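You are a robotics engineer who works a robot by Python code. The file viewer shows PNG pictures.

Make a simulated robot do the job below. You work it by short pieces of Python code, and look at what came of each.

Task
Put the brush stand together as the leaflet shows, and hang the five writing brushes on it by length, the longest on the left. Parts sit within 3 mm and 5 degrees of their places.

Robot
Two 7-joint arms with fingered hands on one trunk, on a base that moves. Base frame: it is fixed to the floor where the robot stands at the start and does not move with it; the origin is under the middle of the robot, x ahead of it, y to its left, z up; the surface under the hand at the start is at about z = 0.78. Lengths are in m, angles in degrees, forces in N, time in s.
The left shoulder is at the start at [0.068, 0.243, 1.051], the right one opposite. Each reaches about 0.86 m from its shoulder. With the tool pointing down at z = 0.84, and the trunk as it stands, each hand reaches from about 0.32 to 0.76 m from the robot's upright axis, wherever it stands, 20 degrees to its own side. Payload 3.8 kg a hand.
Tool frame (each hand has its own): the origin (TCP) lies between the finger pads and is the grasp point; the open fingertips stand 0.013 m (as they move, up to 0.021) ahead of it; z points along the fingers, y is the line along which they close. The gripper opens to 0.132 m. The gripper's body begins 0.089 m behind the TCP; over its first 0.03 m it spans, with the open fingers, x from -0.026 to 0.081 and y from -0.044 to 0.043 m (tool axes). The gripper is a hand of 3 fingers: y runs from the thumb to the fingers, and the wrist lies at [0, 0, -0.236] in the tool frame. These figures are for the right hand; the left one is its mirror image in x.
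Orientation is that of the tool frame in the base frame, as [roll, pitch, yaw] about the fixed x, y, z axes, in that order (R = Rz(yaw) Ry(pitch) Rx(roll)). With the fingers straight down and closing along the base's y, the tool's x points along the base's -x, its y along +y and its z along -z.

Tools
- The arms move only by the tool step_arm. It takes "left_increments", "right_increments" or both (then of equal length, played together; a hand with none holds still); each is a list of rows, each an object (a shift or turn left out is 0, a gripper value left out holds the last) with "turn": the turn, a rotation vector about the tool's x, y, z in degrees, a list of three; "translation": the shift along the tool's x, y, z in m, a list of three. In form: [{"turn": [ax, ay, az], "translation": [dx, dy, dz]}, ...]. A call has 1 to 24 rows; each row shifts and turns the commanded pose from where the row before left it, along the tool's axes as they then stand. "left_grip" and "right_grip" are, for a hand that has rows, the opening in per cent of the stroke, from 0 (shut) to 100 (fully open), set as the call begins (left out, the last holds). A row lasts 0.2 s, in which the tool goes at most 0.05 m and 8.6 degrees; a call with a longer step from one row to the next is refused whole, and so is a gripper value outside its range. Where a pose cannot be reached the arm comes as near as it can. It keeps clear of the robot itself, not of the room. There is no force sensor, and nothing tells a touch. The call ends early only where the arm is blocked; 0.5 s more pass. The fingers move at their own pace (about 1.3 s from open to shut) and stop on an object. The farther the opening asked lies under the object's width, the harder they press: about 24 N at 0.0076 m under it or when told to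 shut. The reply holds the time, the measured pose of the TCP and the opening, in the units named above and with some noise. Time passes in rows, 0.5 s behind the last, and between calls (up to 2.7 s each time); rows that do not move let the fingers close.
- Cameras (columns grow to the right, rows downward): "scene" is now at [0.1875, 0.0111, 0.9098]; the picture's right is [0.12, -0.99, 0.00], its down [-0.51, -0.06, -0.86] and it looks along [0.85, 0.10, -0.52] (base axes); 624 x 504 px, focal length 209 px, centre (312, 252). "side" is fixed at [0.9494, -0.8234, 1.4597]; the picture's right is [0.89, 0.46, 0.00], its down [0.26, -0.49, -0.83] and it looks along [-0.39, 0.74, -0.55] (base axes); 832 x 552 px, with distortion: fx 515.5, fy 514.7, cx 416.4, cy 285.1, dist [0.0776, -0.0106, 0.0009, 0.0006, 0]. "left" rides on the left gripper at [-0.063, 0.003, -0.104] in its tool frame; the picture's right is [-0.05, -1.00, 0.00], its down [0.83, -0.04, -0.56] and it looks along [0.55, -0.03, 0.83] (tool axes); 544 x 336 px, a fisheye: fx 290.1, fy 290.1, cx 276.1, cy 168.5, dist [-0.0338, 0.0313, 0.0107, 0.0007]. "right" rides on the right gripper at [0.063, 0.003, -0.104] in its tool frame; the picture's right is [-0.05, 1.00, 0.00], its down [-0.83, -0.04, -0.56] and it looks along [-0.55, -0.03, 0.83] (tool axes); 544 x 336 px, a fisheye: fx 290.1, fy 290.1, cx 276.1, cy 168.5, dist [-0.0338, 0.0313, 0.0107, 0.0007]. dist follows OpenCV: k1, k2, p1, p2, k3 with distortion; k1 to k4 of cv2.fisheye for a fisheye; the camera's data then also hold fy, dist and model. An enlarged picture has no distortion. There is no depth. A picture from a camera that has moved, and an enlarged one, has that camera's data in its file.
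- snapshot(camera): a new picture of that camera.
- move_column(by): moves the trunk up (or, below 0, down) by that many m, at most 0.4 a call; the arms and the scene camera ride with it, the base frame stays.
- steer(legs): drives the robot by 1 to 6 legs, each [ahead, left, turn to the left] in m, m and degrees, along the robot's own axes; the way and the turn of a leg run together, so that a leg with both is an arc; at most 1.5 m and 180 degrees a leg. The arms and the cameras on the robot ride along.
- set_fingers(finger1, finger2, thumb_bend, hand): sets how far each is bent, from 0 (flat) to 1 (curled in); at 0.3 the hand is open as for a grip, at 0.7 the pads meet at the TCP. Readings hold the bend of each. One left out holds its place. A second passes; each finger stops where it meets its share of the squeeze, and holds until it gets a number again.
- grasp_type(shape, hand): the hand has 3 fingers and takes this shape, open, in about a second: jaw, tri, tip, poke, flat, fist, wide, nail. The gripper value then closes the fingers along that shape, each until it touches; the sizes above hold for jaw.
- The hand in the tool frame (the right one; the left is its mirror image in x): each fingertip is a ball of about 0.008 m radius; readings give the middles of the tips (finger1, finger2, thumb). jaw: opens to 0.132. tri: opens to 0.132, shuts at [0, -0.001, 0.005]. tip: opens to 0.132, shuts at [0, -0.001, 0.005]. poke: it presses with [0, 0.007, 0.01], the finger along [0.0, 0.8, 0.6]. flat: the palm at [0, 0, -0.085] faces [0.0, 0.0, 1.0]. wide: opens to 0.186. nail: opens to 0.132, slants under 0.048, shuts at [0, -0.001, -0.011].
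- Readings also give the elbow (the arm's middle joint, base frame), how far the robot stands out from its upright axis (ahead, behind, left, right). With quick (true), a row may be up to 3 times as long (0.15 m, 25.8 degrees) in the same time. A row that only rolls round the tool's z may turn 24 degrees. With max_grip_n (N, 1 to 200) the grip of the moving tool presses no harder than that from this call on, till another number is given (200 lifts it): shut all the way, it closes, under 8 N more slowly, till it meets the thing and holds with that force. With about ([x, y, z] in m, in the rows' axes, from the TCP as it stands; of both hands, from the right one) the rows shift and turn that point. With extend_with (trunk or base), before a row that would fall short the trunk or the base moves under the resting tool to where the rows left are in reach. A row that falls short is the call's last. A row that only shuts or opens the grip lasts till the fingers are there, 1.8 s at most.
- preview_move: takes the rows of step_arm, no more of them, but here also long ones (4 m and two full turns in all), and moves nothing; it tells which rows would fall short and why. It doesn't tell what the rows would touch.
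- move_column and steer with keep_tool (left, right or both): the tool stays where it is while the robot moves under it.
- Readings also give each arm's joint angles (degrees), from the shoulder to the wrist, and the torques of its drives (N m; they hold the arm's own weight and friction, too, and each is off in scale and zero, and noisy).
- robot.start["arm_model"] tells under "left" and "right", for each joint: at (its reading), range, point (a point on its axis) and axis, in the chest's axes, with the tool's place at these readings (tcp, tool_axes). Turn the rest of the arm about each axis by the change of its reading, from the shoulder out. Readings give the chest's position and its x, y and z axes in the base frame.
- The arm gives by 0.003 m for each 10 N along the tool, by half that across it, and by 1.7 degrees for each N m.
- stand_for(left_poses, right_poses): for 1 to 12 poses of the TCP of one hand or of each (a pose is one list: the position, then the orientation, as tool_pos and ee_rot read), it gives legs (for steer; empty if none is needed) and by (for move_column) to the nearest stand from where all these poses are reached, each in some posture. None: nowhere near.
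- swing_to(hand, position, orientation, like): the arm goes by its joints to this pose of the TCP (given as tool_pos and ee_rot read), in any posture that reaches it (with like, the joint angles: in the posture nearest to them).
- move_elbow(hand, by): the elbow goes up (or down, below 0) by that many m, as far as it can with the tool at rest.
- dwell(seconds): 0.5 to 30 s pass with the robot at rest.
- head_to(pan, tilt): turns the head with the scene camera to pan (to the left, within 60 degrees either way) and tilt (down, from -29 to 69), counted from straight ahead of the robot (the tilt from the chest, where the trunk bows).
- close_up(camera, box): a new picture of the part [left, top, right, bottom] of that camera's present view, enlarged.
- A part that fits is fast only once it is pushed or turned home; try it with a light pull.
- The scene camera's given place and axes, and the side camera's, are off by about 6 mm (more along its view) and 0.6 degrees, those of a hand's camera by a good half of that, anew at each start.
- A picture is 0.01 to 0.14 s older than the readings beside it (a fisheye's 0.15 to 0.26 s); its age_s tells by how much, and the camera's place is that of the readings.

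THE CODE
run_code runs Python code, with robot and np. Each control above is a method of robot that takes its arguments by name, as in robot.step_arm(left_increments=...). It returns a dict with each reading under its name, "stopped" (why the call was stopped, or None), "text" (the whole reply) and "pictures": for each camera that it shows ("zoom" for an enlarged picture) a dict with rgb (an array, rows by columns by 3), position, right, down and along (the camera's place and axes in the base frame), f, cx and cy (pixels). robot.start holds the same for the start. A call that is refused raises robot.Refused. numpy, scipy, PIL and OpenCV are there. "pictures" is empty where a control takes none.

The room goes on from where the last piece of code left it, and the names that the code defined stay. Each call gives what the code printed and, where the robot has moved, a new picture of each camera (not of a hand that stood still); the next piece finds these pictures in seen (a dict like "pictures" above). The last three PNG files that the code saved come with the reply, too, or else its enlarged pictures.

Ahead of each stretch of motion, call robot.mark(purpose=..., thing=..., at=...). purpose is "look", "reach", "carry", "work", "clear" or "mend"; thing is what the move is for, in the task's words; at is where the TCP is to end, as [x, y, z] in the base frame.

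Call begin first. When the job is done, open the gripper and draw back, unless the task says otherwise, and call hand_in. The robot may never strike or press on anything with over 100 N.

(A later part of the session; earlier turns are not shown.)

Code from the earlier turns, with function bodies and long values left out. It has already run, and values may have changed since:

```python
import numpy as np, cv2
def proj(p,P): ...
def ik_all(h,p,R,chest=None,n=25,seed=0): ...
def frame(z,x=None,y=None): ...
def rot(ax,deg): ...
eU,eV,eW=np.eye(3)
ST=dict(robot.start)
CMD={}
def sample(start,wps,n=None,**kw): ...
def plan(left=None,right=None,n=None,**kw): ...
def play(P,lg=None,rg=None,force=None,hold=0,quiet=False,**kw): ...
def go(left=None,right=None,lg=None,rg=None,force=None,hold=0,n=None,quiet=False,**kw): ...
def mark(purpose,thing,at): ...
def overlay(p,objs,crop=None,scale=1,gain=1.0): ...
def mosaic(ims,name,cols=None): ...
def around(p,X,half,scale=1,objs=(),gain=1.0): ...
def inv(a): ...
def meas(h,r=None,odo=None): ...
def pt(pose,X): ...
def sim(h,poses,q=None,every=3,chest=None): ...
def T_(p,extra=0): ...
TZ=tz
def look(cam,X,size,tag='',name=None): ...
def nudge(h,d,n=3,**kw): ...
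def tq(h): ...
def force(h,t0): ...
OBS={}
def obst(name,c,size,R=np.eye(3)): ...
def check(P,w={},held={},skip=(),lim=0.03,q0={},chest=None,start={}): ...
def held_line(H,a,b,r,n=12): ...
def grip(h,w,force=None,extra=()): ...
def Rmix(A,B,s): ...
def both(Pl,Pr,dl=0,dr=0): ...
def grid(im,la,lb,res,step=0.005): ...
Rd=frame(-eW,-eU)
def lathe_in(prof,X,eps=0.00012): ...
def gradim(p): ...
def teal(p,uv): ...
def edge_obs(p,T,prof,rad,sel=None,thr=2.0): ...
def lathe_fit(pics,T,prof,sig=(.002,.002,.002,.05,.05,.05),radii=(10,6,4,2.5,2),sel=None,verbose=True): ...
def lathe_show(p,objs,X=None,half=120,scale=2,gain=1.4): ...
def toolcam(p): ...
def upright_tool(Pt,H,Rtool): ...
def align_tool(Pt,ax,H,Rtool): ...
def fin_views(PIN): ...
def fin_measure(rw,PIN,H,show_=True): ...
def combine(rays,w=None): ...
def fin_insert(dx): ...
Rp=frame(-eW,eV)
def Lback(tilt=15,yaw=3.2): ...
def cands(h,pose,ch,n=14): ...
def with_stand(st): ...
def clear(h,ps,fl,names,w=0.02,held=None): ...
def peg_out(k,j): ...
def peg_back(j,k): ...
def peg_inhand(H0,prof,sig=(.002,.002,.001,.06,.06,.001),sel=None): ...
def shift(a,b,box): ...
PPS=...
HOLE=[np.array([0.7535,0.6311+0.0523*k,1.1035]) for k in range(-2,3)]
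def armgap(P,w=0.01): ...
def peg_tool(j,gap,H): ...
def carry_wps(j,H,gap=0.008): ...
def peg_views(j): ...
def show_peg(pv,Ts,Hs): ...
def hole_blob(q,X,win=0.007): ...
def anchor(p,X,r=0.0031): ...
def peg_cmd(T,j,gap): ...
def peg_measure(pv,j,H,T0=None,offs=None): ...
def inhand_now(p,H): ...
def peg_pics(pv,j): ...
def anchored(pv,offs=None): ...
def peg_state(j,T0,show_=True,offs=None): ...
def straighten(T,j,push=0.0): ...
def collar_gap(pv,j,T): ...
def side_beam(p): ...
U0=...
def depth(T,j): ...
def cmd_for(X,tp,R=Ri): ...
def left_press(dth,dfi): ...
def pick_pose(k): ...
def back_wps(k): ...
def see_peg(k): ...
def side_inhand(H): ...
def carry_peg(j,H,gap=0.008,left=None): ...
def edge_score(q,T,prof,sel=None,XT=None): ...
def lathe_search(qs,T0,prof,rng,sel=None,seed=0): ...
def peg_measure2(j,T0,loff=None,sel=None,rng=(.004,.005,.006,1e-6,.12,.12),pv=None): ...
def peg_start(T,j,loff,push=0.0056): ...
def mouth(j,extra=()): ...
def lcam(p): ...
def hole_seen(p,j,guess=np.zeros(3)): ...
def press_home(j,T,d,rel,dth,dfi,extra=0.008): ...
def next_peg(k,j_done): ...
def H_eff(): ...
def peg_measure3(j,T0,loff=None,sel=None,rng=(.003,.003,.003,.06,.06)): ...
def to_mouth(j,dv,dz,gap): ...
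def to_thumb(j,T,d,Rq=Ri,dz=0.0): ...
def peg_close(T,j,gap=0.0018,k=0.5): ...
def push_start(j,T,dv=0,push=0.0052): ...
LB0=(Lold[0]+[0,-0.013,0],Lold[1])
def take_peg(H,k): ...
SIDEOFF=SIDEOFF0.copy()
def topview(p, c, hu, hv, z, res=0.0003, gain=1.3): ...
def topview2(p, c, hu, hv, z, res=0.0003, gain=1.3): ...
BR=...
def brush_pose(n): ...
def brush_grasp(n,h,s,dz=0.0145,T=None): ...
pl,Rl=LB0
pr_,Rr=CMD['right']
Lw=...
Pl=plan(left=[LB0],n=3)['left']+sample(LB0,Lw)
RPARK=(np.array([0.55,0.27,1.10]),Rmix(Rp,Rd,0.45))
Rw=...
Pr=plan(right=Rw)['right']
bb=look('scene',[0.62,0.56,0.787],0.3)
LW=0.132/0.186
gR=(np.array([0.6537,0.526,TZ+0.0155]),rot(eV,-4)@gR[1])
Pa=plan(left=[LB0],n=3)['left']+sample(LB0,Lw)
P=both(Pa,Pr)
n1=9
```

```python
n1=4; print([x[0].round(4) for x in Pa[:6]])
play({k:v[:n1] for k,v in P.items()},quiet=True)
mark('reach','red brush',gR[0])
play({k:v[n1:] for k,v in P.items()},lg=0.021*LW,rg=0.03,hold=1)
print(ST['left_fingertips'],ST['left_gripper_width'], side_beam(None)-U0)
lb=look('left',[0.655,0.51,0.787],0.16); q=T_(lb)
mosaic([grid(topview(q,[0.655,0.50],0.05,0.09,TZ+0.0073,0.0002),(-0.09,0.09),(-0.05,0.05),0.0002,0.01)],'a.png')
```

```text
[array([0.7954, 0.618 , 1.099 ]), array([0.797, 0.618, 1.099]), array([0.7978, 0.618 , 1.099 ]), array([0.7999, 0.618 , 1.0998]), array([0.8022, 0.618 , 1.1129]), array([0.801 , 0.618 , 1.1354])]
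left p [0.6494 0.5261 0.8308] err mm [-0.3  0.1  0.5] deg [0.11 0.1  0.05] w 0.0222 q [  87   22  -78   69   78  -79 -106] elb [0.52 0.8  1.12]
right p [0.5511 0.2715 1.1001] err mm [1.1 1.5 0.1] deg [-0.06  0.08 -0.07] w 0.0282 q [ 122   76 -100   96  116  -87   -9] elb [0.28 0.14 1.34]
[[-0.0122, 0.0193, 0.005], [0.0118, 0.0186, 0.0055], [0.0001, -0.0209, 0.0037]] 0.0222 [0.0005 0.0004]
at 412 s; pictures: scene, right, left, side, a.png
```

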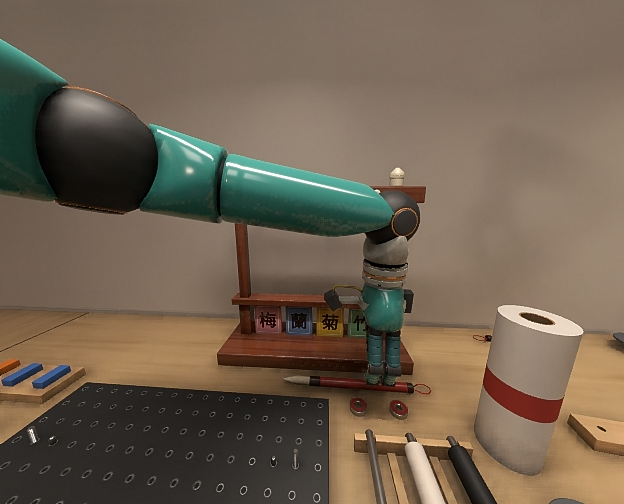

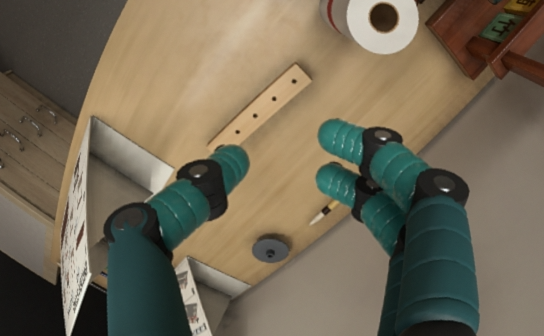

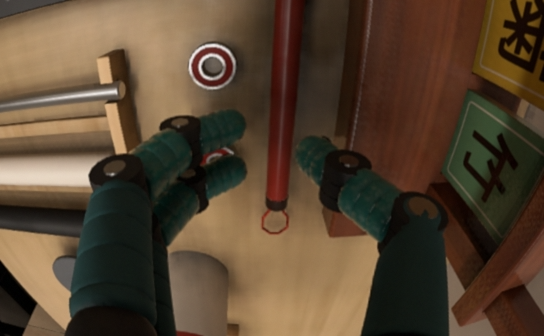

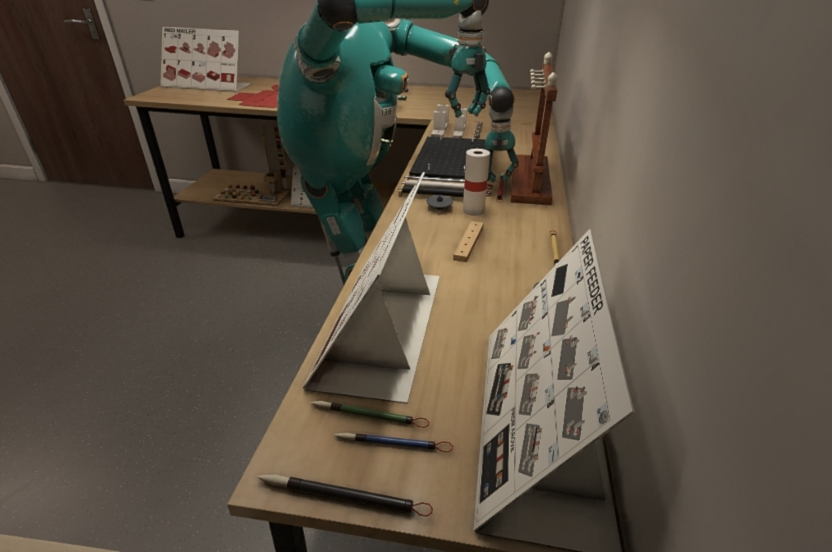

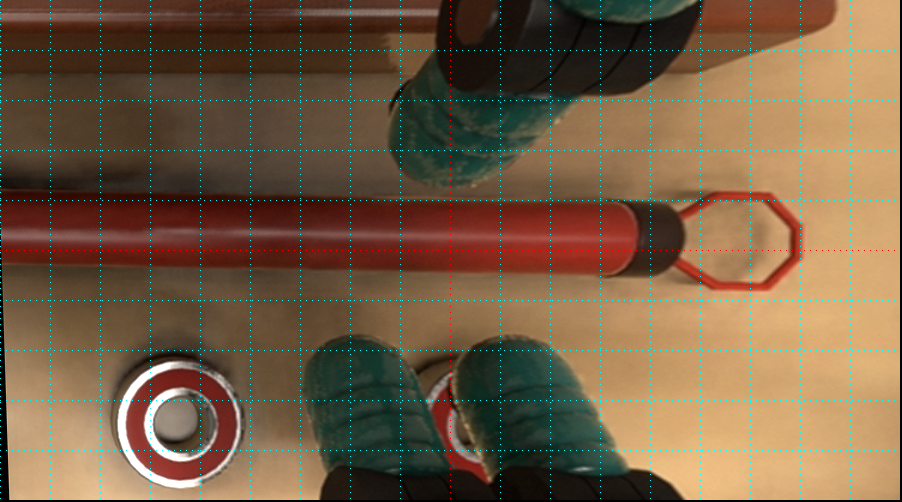

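```python
g=np.array([0.6552,0.525,TZ+0.0165]); t0=tq('left')
go(left=[(g+[0,0,0.016],gR[1],0.3),(g,gR[1],0.12)],lg=0.0175*LW,quiet=True); f=force('left',t0); print(f,meas('left')[0],ST['left_fingertips'])
for k in range(2):
    if f[2]<-1.3: break
    nudge('left',[0,0,-0.001],1,quiet=True); f=force('left',t0); print(f,meas('left')[0])
sz=look('side',[0.66,0.526,0.80],0.06); lb=look('left',[0.655,0.50,0.787],0.1)
mosaic([around(T_(sz),np.array([0.662,0.526,0.80]),100,3,(),1.6),lb['rgb']],'a.png')
```

```text
[ 0.2  0.1 -0.5] [0.6531 0.5277 0.7942] [[-0.0121, 0.017, 0.0048], [0.0123, 0.0155, 0.0047], [0.001, -0.0179, 0.004]]
[-0.1  0.3  0.8] [0.6534 0.5263 0.7951]
[ 0.6 -0.2 -2.4] [0.6548 0.5242 0.7957]
at 414 s; pictures: scene, left, side, a.png
```

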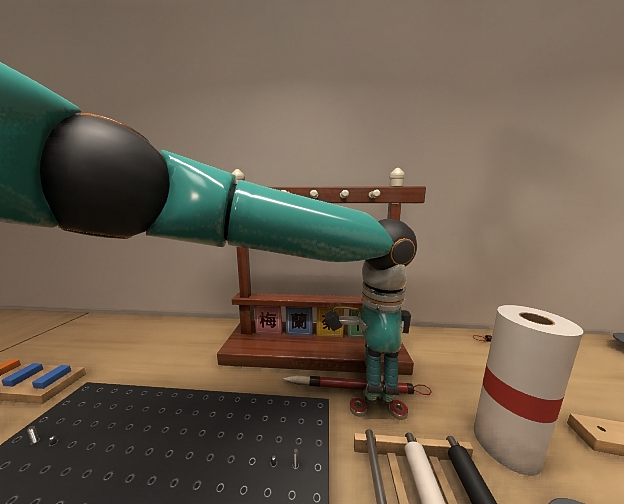

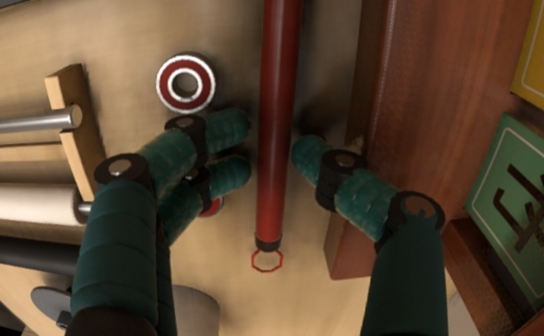

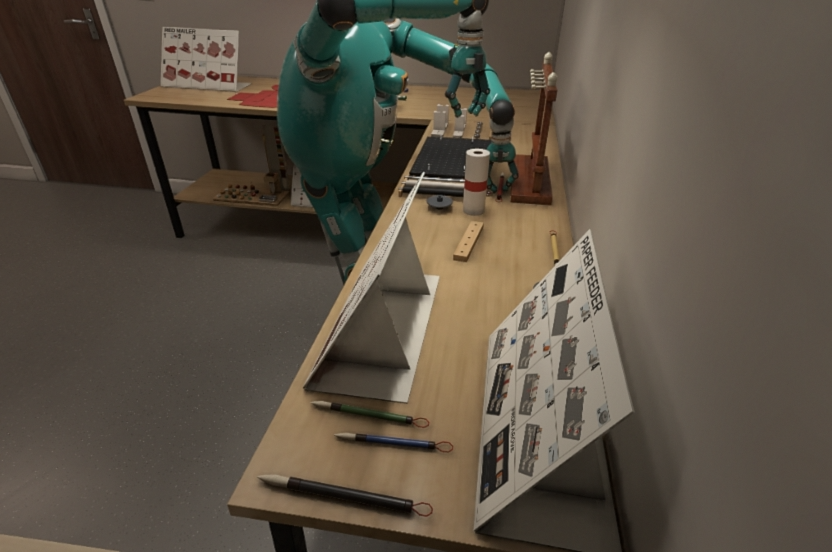

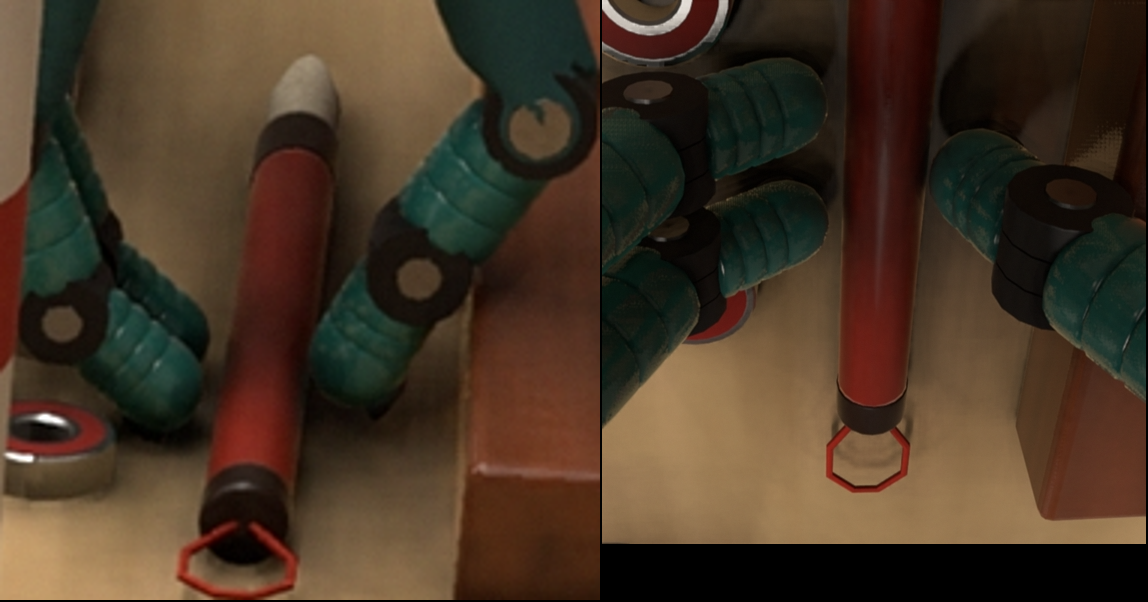

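```python
import inspect
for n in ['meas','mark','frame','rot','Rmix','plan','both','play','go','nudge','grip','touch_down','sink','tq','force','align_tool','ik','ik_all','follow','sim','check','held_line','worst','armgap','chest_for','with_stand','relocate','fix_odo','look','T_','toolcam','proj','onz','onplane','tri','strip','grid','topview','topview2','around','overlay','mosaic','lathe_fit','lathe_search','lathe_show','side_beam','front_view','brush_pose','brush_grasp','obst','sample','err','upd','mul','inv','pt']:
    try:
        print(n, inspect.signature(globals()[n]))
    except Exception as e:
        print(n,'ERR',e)
print(BR)
print(CMD['left'], meas('left'))
print(gR)
print(ST.keys())
print(ST['left'].keys() if 'left' in ST else '')
```

```text
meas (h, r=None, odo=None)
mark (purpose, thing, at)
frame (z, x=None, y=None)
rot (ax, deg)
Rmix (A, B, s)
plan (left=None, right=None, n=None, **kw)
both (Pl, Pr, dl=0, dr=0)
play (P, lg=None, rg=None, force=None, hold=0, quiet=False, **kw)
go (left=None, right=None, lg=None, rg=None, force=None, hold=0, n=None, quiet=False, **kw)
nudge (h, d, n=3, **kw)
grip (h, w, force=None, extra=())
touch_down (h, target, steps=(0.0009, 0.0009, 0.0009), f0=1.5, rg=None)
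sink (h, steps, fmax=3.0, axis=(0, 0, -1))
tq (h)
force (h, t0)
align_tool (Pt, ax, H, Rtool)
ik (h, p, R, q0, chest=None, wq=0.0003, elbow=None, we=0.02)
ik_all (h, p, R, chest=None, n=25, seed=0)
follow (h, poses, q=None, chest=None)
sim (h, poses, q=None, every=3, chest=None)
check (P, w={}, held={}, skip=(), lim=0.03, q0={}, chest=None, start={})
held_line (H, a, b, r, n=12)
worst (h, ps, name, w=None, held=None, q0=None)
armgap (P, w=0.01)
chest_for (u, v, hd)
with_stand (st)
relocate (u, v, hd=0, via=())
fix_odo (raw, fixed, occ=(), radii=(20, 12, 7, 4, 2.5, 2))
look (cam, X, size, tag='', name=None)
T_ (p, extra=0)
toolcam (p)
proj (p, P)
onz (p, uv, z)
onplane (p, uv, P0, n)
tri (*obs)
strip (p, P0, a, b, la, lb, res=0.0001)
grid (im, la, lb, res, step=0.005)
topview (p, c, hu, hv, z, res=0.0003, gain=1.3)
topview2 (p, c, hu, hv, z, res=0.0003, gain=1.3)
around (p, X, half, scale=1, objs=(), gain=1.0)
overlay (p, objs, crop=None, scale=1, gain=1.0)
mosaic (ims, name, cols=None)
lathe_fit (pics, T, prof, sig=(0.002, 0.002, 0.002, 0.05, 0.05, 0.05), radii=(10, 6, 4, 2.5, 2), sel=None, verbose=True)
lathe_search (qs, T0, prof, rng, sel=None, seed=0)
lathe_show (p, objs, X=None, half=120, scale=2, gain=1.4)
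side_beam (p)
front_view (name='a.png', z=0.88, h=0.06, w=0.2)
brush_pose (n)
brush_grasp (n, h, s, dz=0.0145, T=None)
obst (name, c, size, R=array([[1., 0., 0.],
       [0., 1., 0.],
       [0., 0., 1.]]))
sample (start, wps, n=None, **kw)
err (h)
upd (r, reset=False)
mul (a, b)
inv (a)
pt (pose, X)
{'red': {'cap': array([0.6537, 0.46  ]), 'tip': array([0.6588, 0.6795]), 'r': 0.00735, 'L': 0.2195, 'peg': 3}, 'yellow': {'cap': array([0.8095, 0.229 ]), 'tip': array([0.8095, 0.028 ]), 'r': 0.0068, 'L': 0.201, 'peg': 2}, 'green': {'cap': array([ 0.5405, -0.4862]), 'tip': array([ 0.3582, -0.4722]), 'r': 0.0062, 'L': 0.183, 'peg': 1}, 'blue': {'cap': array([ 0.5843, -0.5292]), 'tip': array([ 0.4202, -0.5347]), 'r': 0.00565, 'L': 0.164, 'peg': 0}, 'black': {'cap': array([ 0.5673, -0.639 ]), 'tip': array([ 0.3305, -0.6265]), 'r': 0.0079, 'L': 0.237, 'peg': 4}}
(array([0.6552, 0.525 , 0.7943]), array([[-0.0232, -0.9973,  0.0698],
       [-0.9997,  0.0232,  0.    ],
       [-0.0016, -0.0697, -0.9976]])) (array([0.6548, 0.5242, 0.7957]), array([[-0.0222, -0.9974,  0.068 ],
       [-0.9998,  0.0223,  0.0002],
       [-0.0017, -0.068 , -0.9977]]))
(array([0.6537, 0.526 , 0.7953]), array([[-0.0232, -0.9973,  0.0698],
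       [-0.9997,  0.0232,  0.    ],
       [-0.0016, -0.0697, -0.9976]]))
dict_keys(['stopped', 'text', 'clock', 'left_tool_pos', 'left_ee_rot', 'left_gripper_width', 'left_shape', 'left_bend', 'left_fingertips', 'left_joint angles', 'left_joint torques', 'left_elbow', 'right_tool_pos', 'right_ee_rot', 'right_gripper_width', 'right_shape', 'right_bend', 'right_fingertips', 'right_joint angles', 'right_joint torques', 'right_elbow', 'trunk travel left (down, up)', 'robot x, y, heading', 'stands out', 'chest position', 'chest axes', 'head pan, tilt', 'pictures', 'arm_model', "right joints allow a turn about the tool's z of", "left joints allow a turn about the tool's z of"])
at 414 s; pictures: none, as the robot has not moved
```

```python
from PIL import Image
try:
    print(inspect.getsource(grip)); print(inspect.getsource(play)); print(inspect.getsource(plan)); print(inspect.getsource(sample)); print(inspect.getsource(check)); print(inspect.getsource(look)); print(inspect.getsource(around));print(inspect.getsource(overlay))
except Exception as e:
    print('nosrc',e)
r=robot.snapshot(camera='left'); a=Image.fromarray(r['pictures']['left']['rgb'])
r=robot.snapshot(camera='scene'); b=Image.fromarray(r['pictures']['scene']['rgb'])
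r=robot.snapshot(camera='side'); c=Image.fromarray(r['pictures']['side']['rgb'])
mosaic([a,b,c],'a.png',2)
print(ST['left_joint angles'],ST['left_fingertips'],ST['left_gripper_width'])
```

```text
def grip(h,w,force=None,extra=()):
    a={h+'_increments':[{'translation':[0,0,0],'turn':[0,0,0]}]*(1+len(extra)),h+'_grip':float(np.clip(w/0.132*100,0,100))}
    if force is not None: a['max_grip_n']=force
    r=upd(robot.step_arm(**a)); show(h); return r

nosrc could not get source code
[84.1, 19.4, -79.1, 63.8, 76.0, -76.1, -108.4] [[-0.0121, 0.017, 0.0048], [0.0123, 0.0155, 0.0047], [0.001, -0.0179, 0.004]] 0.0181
at 414 s; pictures: a.png
```

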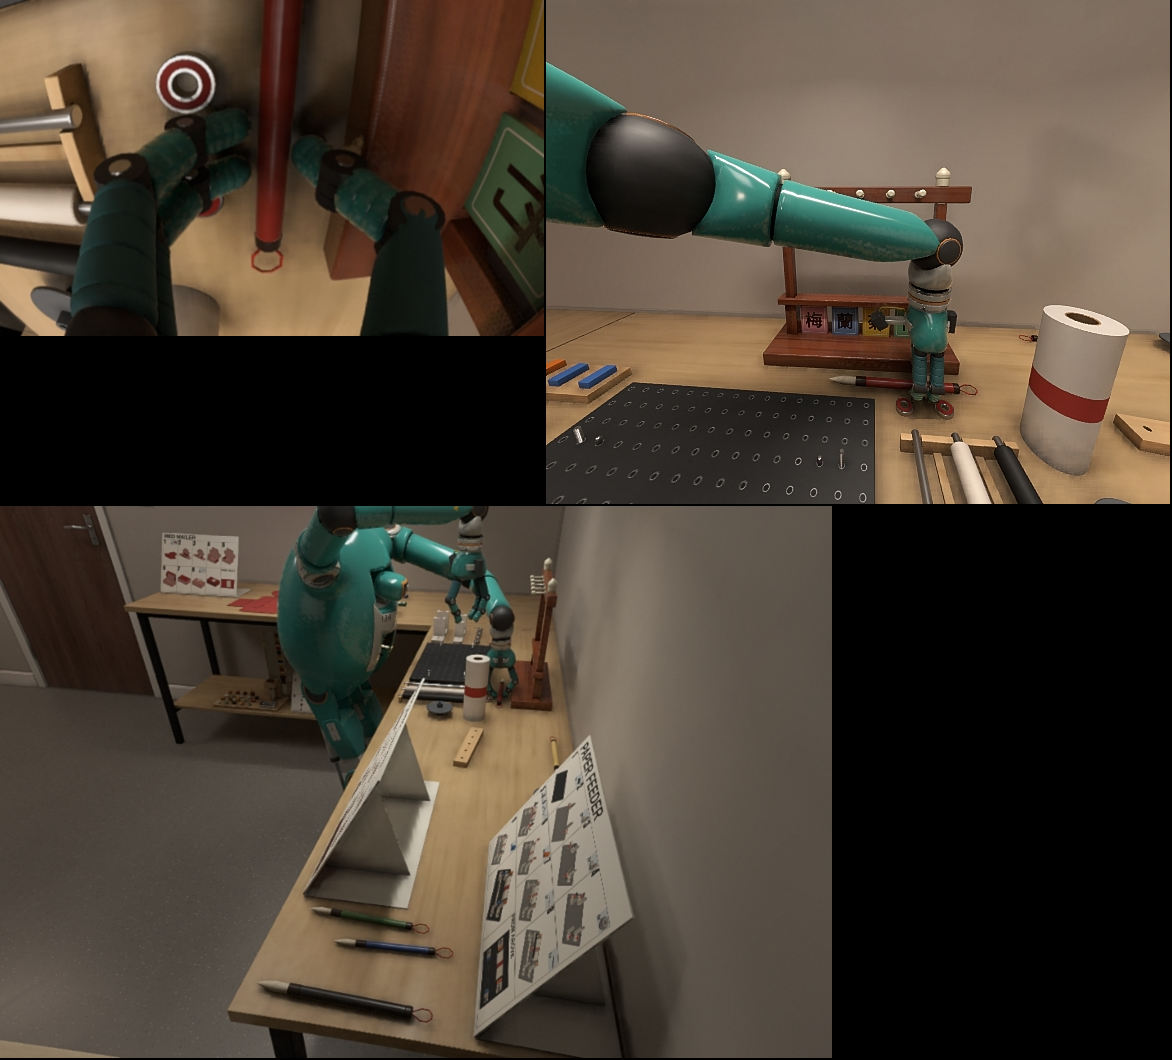

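```python
mark('reach','red brush',CMD['left'][0])
r=grip('left',0.0,force=10,extra=[0,0])
print(ST['left_fingertips'],ST['left_gripper_width'],ST['clock'])
```

```text
left p [0.6543 0.5241 0.7952] err mm [-0.9 -0.9  0.9] deg [ 0.01  0.1  -0.05] w 0.0107 q [  84   19  -79   64   76  -76 -108] elb [0.52 0.79 1.1 ]
[[-0.0123, 0.013, 0.0051], [0.0116, 0.0127, 0.0045], [-0.0004, -0.0144, 0.0034]] 0.0107 415.4
at 415 s; pictures: scene, left, side
```

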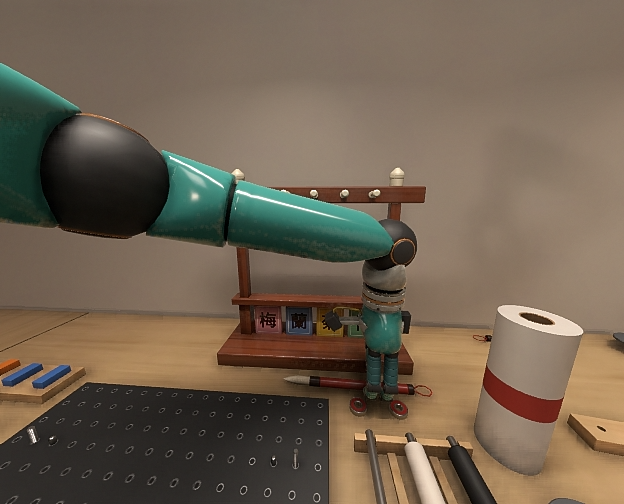

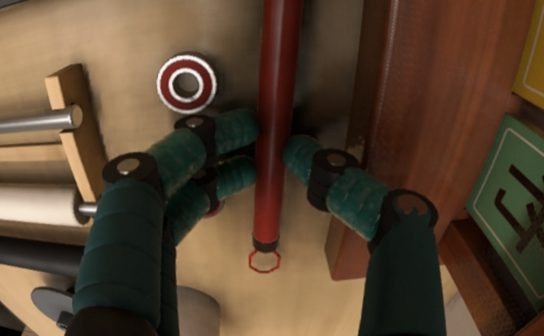

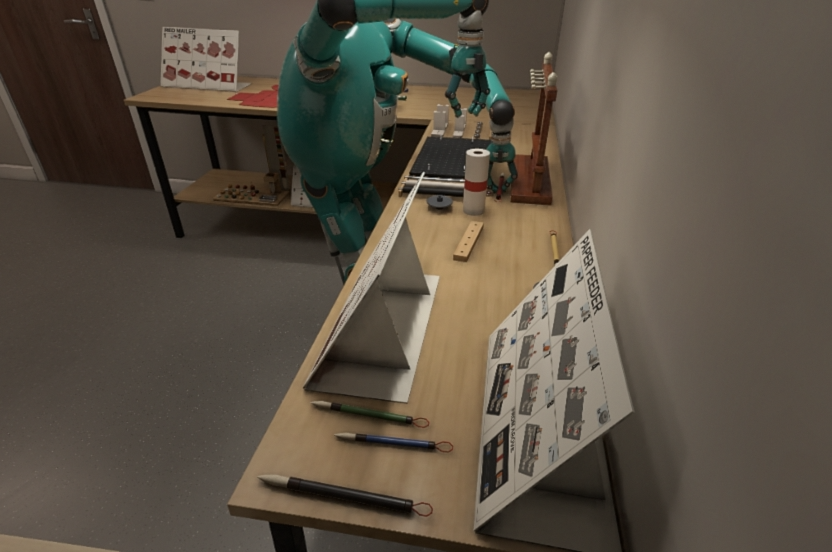

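```python
Rh={'left':frame(eU,x=eW),'right':frame(eU,x=-eW)}
p0,R0=CMD['left']
def brush_spheres(h,s,L,r):
    sg=1 if h=='left' else -1
    xs=np.linspace(s+0.028,s-L,22)
    return [(np.array([sg*x,0,0.007]),r+0.001) for x in xs]
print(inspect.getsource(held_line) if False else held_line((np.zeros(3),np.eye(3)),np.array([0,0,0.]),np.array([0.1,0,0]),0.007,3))
print(HOLE)
print(list(OBS.keys()) if isinstance(OBS,dict) else [o[0] for o in OBS])
for hh in ['left']:
    for v in [0.6834]:
        sols=ik_all(hh,np.array([0.729,v,1.02]),Rh[hh])
        print(sols)
```

```text
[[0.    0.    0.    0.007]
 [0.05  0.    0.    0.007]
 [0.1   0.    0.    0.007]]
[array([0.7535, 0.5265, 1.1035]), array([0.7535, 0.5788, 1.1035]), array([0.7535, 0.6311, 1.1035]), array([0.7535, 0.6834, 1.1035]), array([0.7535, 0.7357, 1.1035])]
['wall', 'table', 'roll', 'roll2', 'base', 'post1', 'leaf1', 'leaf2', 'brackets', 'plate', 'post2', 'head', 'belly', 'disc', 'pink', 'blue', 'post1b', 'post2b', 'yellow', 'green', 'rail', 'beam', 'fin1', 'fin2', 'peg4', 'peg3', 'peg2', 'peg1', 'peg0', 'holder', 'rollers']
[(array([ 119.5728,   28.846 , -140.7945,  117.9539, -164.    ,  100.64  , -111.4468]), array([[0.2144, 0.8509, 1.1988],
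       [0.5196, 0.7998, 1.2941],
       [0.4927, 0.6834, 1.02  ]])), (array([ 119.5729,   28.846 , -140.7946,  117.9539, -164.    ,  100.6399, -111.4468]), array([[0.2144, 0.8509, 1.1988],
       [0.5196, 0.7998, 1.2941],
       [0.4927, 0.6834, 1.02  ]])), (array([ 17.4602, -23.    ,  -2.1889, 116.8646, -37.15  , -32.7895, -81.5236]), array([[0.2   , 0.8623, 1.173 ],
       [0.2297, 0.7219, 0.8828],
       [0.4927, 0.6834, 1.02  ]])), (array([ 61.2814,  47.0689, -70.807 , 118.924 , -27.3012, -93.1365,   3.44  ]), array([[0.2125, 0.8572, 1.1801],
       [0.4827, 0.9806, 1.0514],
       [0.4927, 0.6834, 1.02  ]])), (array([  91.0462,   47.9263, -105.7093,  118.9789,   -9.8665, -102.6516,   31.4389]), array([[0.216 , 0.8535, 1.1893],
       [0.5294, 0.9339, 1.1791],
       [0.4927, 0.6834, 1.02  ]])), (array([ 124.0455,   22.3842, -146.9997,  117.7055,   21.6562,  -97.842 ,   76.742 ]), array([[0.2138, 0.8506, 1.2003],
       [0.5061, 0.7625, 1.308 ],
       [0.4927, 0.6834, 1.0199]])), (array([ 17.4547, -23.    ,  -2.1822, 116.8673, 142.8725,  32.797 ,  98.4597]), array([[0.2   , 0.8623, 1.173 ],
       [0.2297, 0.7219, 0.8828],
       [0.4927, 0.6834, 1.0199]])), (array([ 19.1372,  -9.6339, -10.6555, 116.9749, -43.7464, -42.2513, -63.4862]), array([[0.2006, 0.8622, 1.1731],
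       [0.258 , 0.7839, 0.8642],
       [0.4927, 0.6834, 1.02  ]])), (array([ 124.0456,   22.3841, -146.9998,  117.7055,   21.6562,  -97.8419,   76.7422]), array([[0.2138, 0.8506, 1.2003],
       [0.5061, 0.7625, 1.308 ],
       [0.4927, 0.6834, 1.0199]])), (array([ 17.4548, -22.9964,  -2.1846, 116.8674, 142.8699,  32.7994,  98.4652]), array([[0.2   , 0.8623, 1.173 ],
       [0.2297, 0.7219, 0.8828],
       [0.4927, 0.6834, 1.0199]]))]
at 415 s; pictures: none, as the robot has not moved
```

```python
def brush_spheres(h,s,L,r,z=0.007):
    sg=1 if h=='left' else -1
    return np.array([[sg*x,0,z,r+0.001] for x in np.linspace(s+0.028,s-L,22)])
hsR=brush_spheres('left',0.066,0.2195,0.0074)
p0,R0=CMD['left']
pre=np.array([0.670,0.6834,1.020])
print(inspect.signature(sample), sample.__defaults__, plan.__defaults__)
wps=[(p0+[-0.002,0,0.03],R0,0.06),(p0+[-0.02,0.01,0.11],R0,0.2),(np.array([0.63,0.62,1.0]),Rmix(R0,Rh['left'],0.6),0.25),(pre,Rh['left'],0.15)]
P=plan(left=wps)
print(len(P['left']))
print(check(P,{'left':0.012},held={'left':hsR}))
for p,R in P['left']:
    print(p.round(3), pt((p,R),np.array([-0.153,0,0.007])).round(3))
```

```text
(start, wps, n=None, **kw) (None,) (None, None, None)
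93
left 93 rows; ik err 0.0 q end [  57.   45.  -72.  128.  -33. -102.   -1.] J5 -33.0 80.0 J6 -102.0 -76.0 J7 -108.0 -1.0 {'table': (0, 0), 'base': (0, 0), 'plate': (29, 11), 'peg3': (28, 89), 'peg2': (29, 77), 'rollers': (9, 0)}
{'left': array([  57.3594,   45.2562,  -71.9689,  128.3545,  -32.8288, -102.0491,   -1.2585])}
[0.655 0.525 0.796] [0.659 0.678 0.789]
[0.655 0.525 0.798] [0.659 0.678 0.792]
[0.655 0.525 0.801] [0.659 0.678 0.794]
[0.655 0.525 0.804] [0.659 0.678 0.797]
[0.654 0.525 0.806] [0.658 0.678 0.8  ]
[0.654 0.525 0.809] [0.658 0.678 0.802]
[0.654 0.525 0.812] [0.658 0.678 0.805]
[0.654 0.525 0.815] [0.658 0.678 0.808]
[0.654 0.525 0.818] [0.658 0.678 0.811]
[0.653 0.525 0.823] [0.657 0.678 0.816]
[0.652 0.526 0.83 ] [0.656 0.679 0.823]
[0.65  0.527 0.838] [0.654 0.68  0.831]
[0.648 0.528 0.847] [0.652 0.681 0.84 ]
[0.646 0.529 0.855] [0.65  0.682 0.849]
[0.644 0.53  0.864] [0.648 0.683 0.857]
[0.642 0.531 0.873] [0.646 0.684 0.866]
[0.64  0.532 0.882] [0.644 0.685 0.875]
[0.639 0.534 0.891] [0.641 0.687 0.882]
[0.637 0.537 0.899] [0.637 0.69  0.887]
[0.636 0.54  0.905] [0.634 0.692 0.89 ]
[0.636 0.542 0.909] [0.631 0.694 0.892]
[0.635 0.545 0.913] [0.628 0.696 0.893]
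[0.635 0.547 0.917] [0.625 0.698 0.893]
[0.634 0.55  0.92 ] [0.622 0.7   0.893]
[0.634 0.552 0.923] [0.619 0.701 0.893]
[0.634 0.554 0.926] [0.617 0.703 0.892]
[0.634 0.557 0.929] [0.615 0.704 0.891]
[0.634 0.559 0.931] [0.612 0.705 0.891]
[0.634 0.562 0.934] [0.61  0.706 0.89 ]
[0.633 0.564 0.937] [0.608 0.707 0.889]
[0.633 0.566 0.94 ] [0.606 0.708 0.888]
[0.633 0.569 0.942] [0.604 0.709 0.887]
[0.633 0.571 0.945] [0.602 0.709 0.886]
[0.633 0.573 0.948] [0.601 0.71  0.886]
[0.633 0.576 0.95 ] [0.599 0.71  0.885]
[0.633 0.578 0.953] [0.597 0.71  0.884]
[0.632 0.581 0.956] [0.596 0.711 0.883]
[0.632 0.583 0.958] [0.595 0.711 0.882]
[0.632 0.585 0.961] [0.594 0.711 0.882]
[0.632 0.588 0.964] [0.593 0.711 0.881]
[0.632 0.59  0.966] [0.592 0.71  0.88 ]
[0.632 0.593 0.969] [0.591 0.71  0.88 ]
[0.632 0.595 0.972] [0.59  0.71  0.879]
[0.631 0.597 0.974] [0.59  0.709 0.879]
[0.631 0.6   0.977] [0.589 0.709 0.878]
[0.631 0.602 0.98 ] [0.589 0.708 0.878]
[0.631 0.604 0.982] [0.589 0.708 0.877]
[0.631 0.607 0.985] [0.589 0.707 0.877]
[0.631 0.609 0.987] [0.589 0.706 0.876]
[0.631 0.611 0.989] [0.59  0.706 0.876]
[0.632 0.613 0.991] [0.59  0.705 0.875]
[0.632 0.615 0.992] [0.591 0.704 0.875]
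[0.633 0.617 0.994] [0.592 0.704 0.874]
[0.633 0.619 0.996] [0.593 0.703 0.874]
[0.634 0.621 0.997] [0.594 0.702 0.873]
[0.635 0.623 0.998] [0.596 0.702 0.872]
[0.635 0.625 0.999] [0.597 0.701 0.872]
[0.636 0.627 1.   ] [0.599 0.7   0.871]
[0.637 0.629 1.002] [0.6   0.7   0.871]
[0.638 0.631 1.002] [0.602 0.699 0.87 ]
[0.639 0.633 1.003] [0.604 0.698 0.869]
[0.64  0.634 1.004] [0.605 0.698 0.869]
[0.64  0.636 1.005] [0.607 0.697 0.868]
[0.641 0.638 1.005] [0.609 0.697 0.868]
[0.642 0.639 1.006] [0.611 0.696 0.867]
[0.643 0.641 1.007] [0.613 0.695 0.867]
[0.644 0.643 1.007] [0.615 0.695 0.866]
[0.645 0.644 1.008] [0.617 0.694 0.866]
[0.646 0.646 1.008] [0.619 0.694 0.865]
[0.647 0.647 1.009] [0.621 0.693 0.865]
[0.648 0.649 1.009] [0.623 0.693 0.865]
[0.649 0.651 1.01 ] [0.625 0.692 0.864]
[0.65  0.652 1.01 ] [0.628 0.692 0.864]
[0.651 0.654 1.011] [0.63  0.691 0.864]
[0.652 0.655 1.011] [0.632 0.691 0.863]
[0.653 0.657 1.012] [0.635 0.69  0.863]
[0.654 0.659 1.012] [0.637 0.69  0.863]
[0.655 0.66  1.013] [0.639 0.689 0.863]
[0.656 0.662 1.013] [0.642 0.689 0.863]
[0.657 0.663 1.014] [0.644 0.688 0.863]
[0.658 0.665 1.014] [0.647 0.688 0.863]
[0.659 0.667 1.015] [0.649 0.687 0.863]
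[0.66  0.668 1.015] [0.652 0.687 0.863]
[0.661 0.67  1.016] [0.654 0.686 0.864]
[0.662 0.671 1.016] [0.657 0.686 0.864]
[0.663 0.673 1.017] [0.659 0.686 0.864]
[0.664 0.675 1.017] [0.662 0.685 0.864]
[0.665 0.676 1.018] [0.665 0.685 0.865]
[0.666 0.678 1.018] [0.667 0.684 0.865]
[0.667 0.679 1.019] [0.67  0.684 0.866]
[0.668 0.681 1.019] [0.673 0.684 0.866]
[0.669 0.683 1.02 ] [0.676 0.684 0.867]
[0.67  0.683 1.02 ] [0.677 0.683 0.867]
at 415 s; pictures: none, as the robot has not moved
```

```python
pre=np.array([0.680,0.6834,1.020])
wps=[(p0+[-0.001,0,0.022],R0,0.15),(p0+[-0.018,0.01,0.10],R0,0.55),(np.array([0.635,0.63,1.0]),Rmix(R0,Rh['left'],0.65),0.9),(pre,Rh['left'],0.7)]
P=plan(left=wps)
print(len(P['left']))
check(P,{'left':0.012},held={'left':hsR})
mark('carry','red brush',pre)
r=play(P)
print(ST['left_fingertips'],ST['left_gripper_width'],ST['clock'])
```

```text
25
left 25 rows; ik err 0.0 q end [ 56.  45. -69. 127. -33. -99.  -2.] J5 -33.0 80.0 J6 -99.0 -76.0 J7 -108.0 -2.0 {'table': (2, 0), 'base': (1, 0), 'plate': (29, 3), 'peg3': (18, 24), 'peg2': (23, 20), 'rollers': (10, 0)}
left p [0.6789 0.6841 1.0189] err mm [-1.1  0.7 -1.1] deg [ 0.03 -0.2  -0.47] w 0.0106 q [  58   46  -72  127  -32 -100    0] elb [0.47 0.98 1.03]
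[[-0.012, 0.0106, 0.0052], [0.0116, 0.0127, 0.0045], [-0.0004, -0.0144, 0.0034]] 0.0106 421.2
at 421 s; pictures: scene, left, side
```

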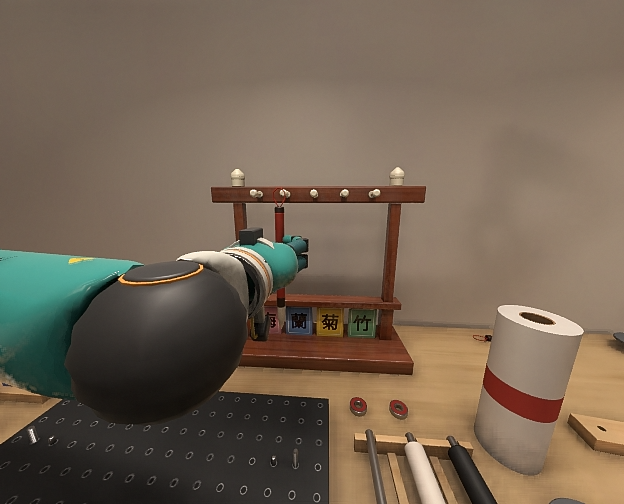

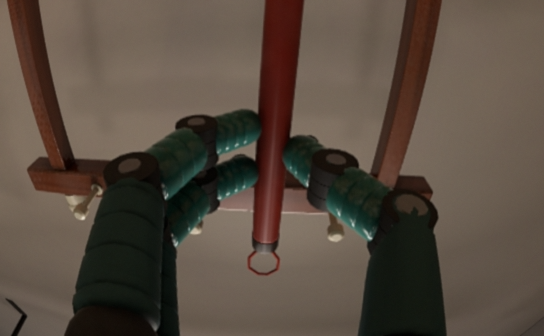

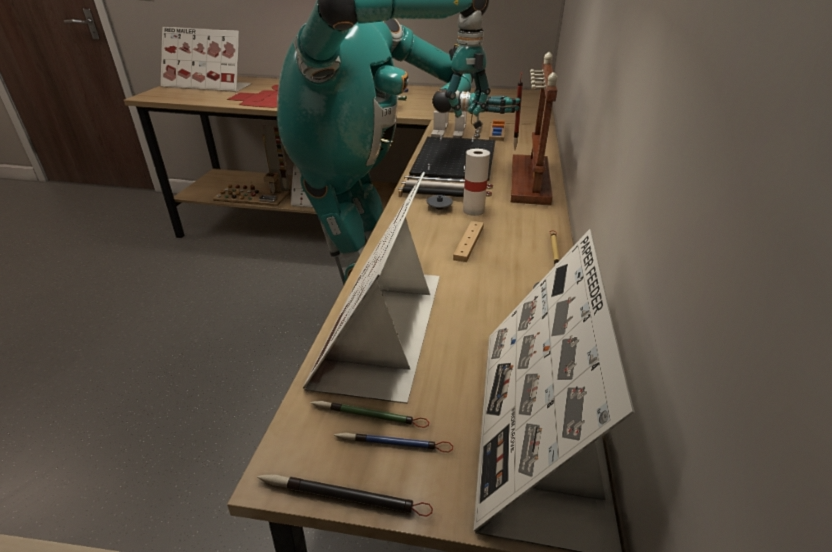

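```python
X=np.array([0.70,0.6834,1.10])
rs=look('scene',X,0.10); rd=look('side',X,0.20)
print(type(rs), list(rs.keys()))
rl=look('left',pt(meas('left'),np.array([0.08,0,0.007])),0.08)
mosaic([Image.fromarray(q['rgb']) for q in (rs,rd,rl)],'a.png',2)
for q in (rs,rd,rl): print(q['rgb'].shape,q['f'],q['position'])
```

```text
<class 'dict'> ['position', 'right', 'down', 'along', 'f', 'cx', 'cy', 'age_s', 'rgb', 'cam', 'tag', 'st', 'odo', 'log', 'robot']
(504, 624, 3) 1301.1 [0.1373 0.6877 1.0831]
(550, 832, 3) 3225.2 [ 0.9494 -0.8234  1.4597]
(544, 544, 3) 1057.9 [0.3353 0.8218 0.9566]
at 421 s; pictures: a.png
```

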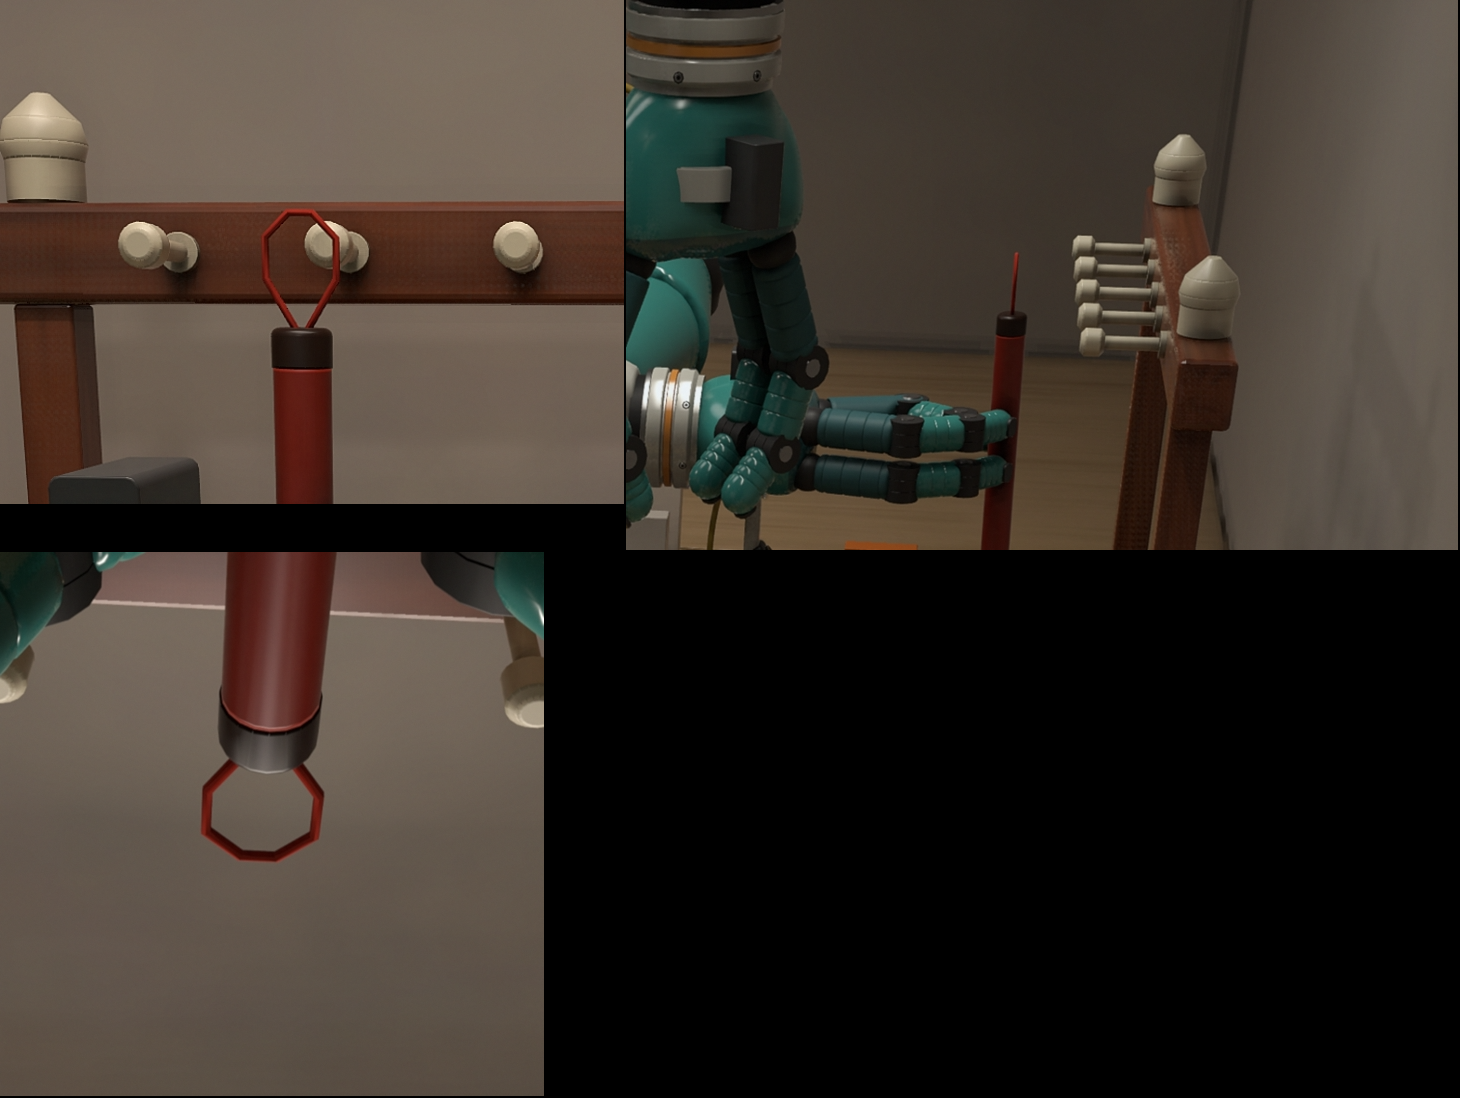

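```python
from scipy import ndimage, optimize
qs=T_(rs); qd=T_(rd); ql=T_(rl)
print(qs['position'], qd['position'], SIDEOFF, PPS)
LV=np.array([(0,1),(12.2,9.2),(21.8,9.2),(28,3.3),(28,-3.3),(21.8,-9.2),(12.2,-9.2),(0,-1)])*1e-3
def loop_pts(C,yaw=0,roll=0,pitch=0,n=8):
    # C: point at s=17.3 mm; loop plane ~ (V,W)
    pts=[]
    for a,b in zip(LV[:-1],LV[1:]):
        for t in (np.arange(n)+0.5)/n:
            s,tt=a+(b-a)*t
            if s<0.002: continue
            pts.append([0,tt,s-0.0173])
    R=rot(eW,yaw)@rot(eU,roll)@rot(eV,pitch)
    return C+np.array(pts)@R.T
def redmap(q,sig=1.0):
    a=q['rgb'].astype(float)
    m=(a[...,0]-2.0*a[...,1])
    m=np.clip(m,0,None)
    return ndimage.gaussian_filter(m,sig)
def samp(M,uv):
    return ndimage.map_coordinates(M,[uv[:,1],uv[:,0]],order=1,mode='constant')
print(proj(qs,np.array([[0.7145,v[1],1.1035] for v in HOLE])))
print(proj(qd,np.array([[0.7145,v[1],1.1035] for v in HOLE])))
m=meas('left'); C0=pt(m,np.array([0.066+0.0173,0,0.007])); print(C0, proj(qs,C0[None]),proj(qd,C0[None]),proj(ql,C0[None]))
mosaic([Image.fromarray(np.clip(redmap(q)*3,0,255).astype(np.uint8)).convert('RGB') for q in (qs,qd)],'a.png',2)
```

```text
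[0.3499 0.6099 1.0785] [ 0.644  -1.0749  1.4531] [ 0.0005 -0.      0.0004] [(0.0017, -0.0129), (0.0029, -0.0115), (0.0029, 0.0), (0.006, 0.0), (0.006, 0.0029), (0.0029, 0.0029), (0.0029, 0.0302), (0.0061, 0.0305), (0.0061, 0.0366), (0.0036, 0.039)]
[[905.6994 242.938 ]
 [707.4585 243.3676]
 [512.8725 243.7893]
 [321.8415 244.2033]
 [134.2687 244.6098]]
[[452.765  340.7579]
 [450.7781 315.6858]
 [448.8991 291.974 ]
 [447.1193 269.5146]
 [445.431  248.211 ]]
[0.6857 0.684  1.1022] [[296.6328 241.3728]] [[389.0416 269.9092]] [[276.0408 255.1031]]
at 421 s; pictures: a.png
```

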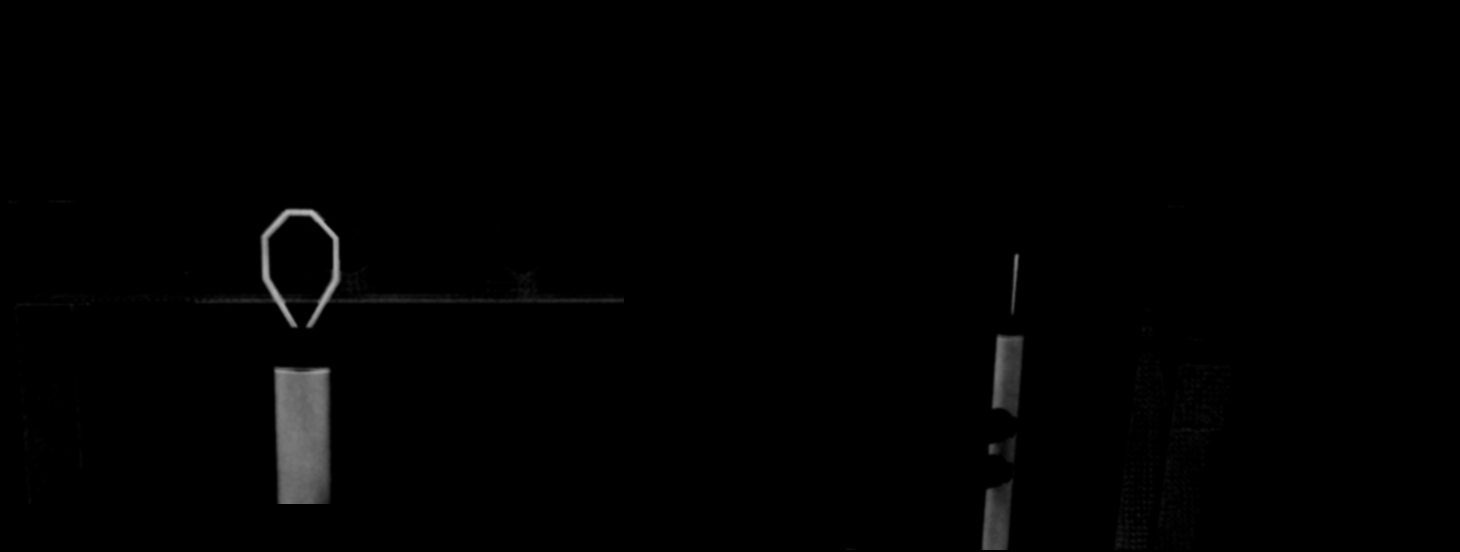

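```python
from PIL import ImageDraw
import copy
Rpeg=frame(-eU,x=eV)
def shifted(q,d):
    q=dict(q); q['position']=q['position']+d; return q
def anchor(q,js,free):
    ds=[]
    for j in js:
        sig=[0.003 if f else 1e-5 for f in free]+[1e-4]*3
        T=lathe_fit([q],(HOLE[j].copy(),Rpeg),PPS,sig=sig,radii=(6,4,2.5,2),verbose=False)
        if isinstance(T[0],tuple): T=T[0]
        ds.append(T[0]-HOLE[j])
    return np.array(ds)
a1=anchor(qs,[2,3,4],(0,1,1)); a2=anchor(qd,[0,1,2,3,4],(1,0,1))
print((a1*1e3).round(2)); print((a2*1e3).round(2))
```

```text
[[-0.   -0.64  0.02]
 [-0.   -0.73  0.3 ]
 [-0.   -0.77  0.29]]
[[ 0.52 -0.   -0.17]
 [ 0.27  0.   -0.02]
 [ 0.34  0.    0.14]
 [ 0.54 -0.    0.31]
 [ 0.48 -0.    0.38]]
at 421 s; pictures: none, as the robot has not moved
```

```python
def fit_loop(qq,C0,verbose=True):
    best=None
    x=np.zeros(5)
    for sig in (6,3,1.2):
        Ms=[redmap(q,sig*q['f']/np.linalg.norm(q['position']-C0)/3600) for q in qq]
        def cost(x):
            Pn=loop_pts(C0+x[:3]*1e-3,x[3],x[4])
            return -sum(np.mean(np.minimum(samp(M,proj(q,Pn)),200))/np.percentile(M[M>1],90) for q,M in zip(qq,Ms))+1e-4*x[3]**2*0.1+1e-4*x[4]**2
        if sig==6:
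            g=[np.array([a,b,c,0,0.]) for a in np.arange(-4,4.1,2) for b in np.arange(-6,6.1,1.5) for c in np.arange(-6,9.1,1.5)]
            x=min(g,key=cost)
        x=optimize.minimize(cost,x,method='Nelder-Mead',options=dict(initial_simplex=np.vstack([x,x+np.diag([1,1,1,5,2])]),xatol=0.01,fatol=1e-6,maxiter=2000)).x
    return C0+x[:3]*1e-3,x[3],x[4]
def dots(q,pts,X,half,scale=2,col=(0,255,0),more=()):
    c=proj(q,X[None])[0]; im=Image.fromarray(np.clip(q['rgb']*1.3,0,255).astype(np.uint8))
    box=(int(c[0]-half),int(c[1]-half),int(c[0]+half),int(c[1]+half))
    im=im.crop(box).resize((2*half*scale,2*half*scale),Image.BICUBIC); d=ImageDraw.Draw(im)
    for P_,cl in [(pts,col)]+list(more):
        for u_,v_ in proj(q,P_):
            x=(u_+0.5-box[0])*scale;y=(v_+0.5-box[1])*scale; d.ellipse([x-1,y-1,x+1,y+1],fill=cl)
    return im
def ring(c,r,n=24): 
    a=np.arange(n)*2*np.pi/n; return c+r*np.c_[0*a,np.cos(a),np.sin(a)]
def loop_meas(h,j,s,js=None,name='a.png',dz=0.007,pics=None,us=(0,1,2,3,4)):
    sg=1 if h=='left' else -1
    m=meas(h); C0=pt(m,np.array([sg*(s+0.0173),0,dz]))
    X=np.array([0.71,HOLE[j][1],1.10])
    qs=T_(look('scene',X,0.10)); qd=T_(look('side',X,0.20))
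    js=js if js is not None else [k for k in (j-1,j,j+1) if 0<=k<5]
    a2=anchor(qd,us,(1,0,1)); d2=np.median(a2,0)
    a1=anchor(qs,js,(0,1,1)); d1=np.median(a1,0)
    qs=shifted(qs,-d1); qd=shifted(qd,-d2)
    C,yaw,roll=fit_loop([qs,qd],C0)
    print('anchors',(a1*1e3).round(1).tolist(),(a2[:,0]*1e3).round(1))
    print('loop',C.round(4),'minus peg axis mm',((C-HOLE[j])*1e3).round(1),'yaw %.1f roll %.1f'%(yaw,roll),'in tool',(pt(inv(m),C)*1e3).round(1),'tcp-cmd',((m[0]-CMD[h][0])*1e3).round(1))
    Pn=loop_pts(C,yaw,roll,n=4)
    hd=np.array([0.7170,HOLE[j][1],HOLE[j][2]])
    more=[(np.vstack([ring(hd,0.0061),ring(hd-[0.0025,0,0],0.0036,12)]),(0,200,255))]
    mosaic([dots(qs,Pn,(C+hd)/2,100,3,more=more),dots(qd,Pn,(C+hd)/2,100,3,more=more)],name,2)
    return C,yaw,roll
C,yaw,roll=loop_meas('left',3,0.066)
```

```text
anchors [[-0.0, -0.6, 0.1], [-0.0, -0.7, 0.3], [-0.0, -0.8, 0.3]] [0.5 0.4 0.4 0.5 0.6]
loop [0.6853 0.6839 1.0982] minus peg axis mm [-68.2   0.5  -5.3] yaw -1.0 roll 0.4 in tool [79.3  0.1  6.6] tcp-cmd [-1.1  0.7 -1.1]
at 421 s; pictures: a.png
```

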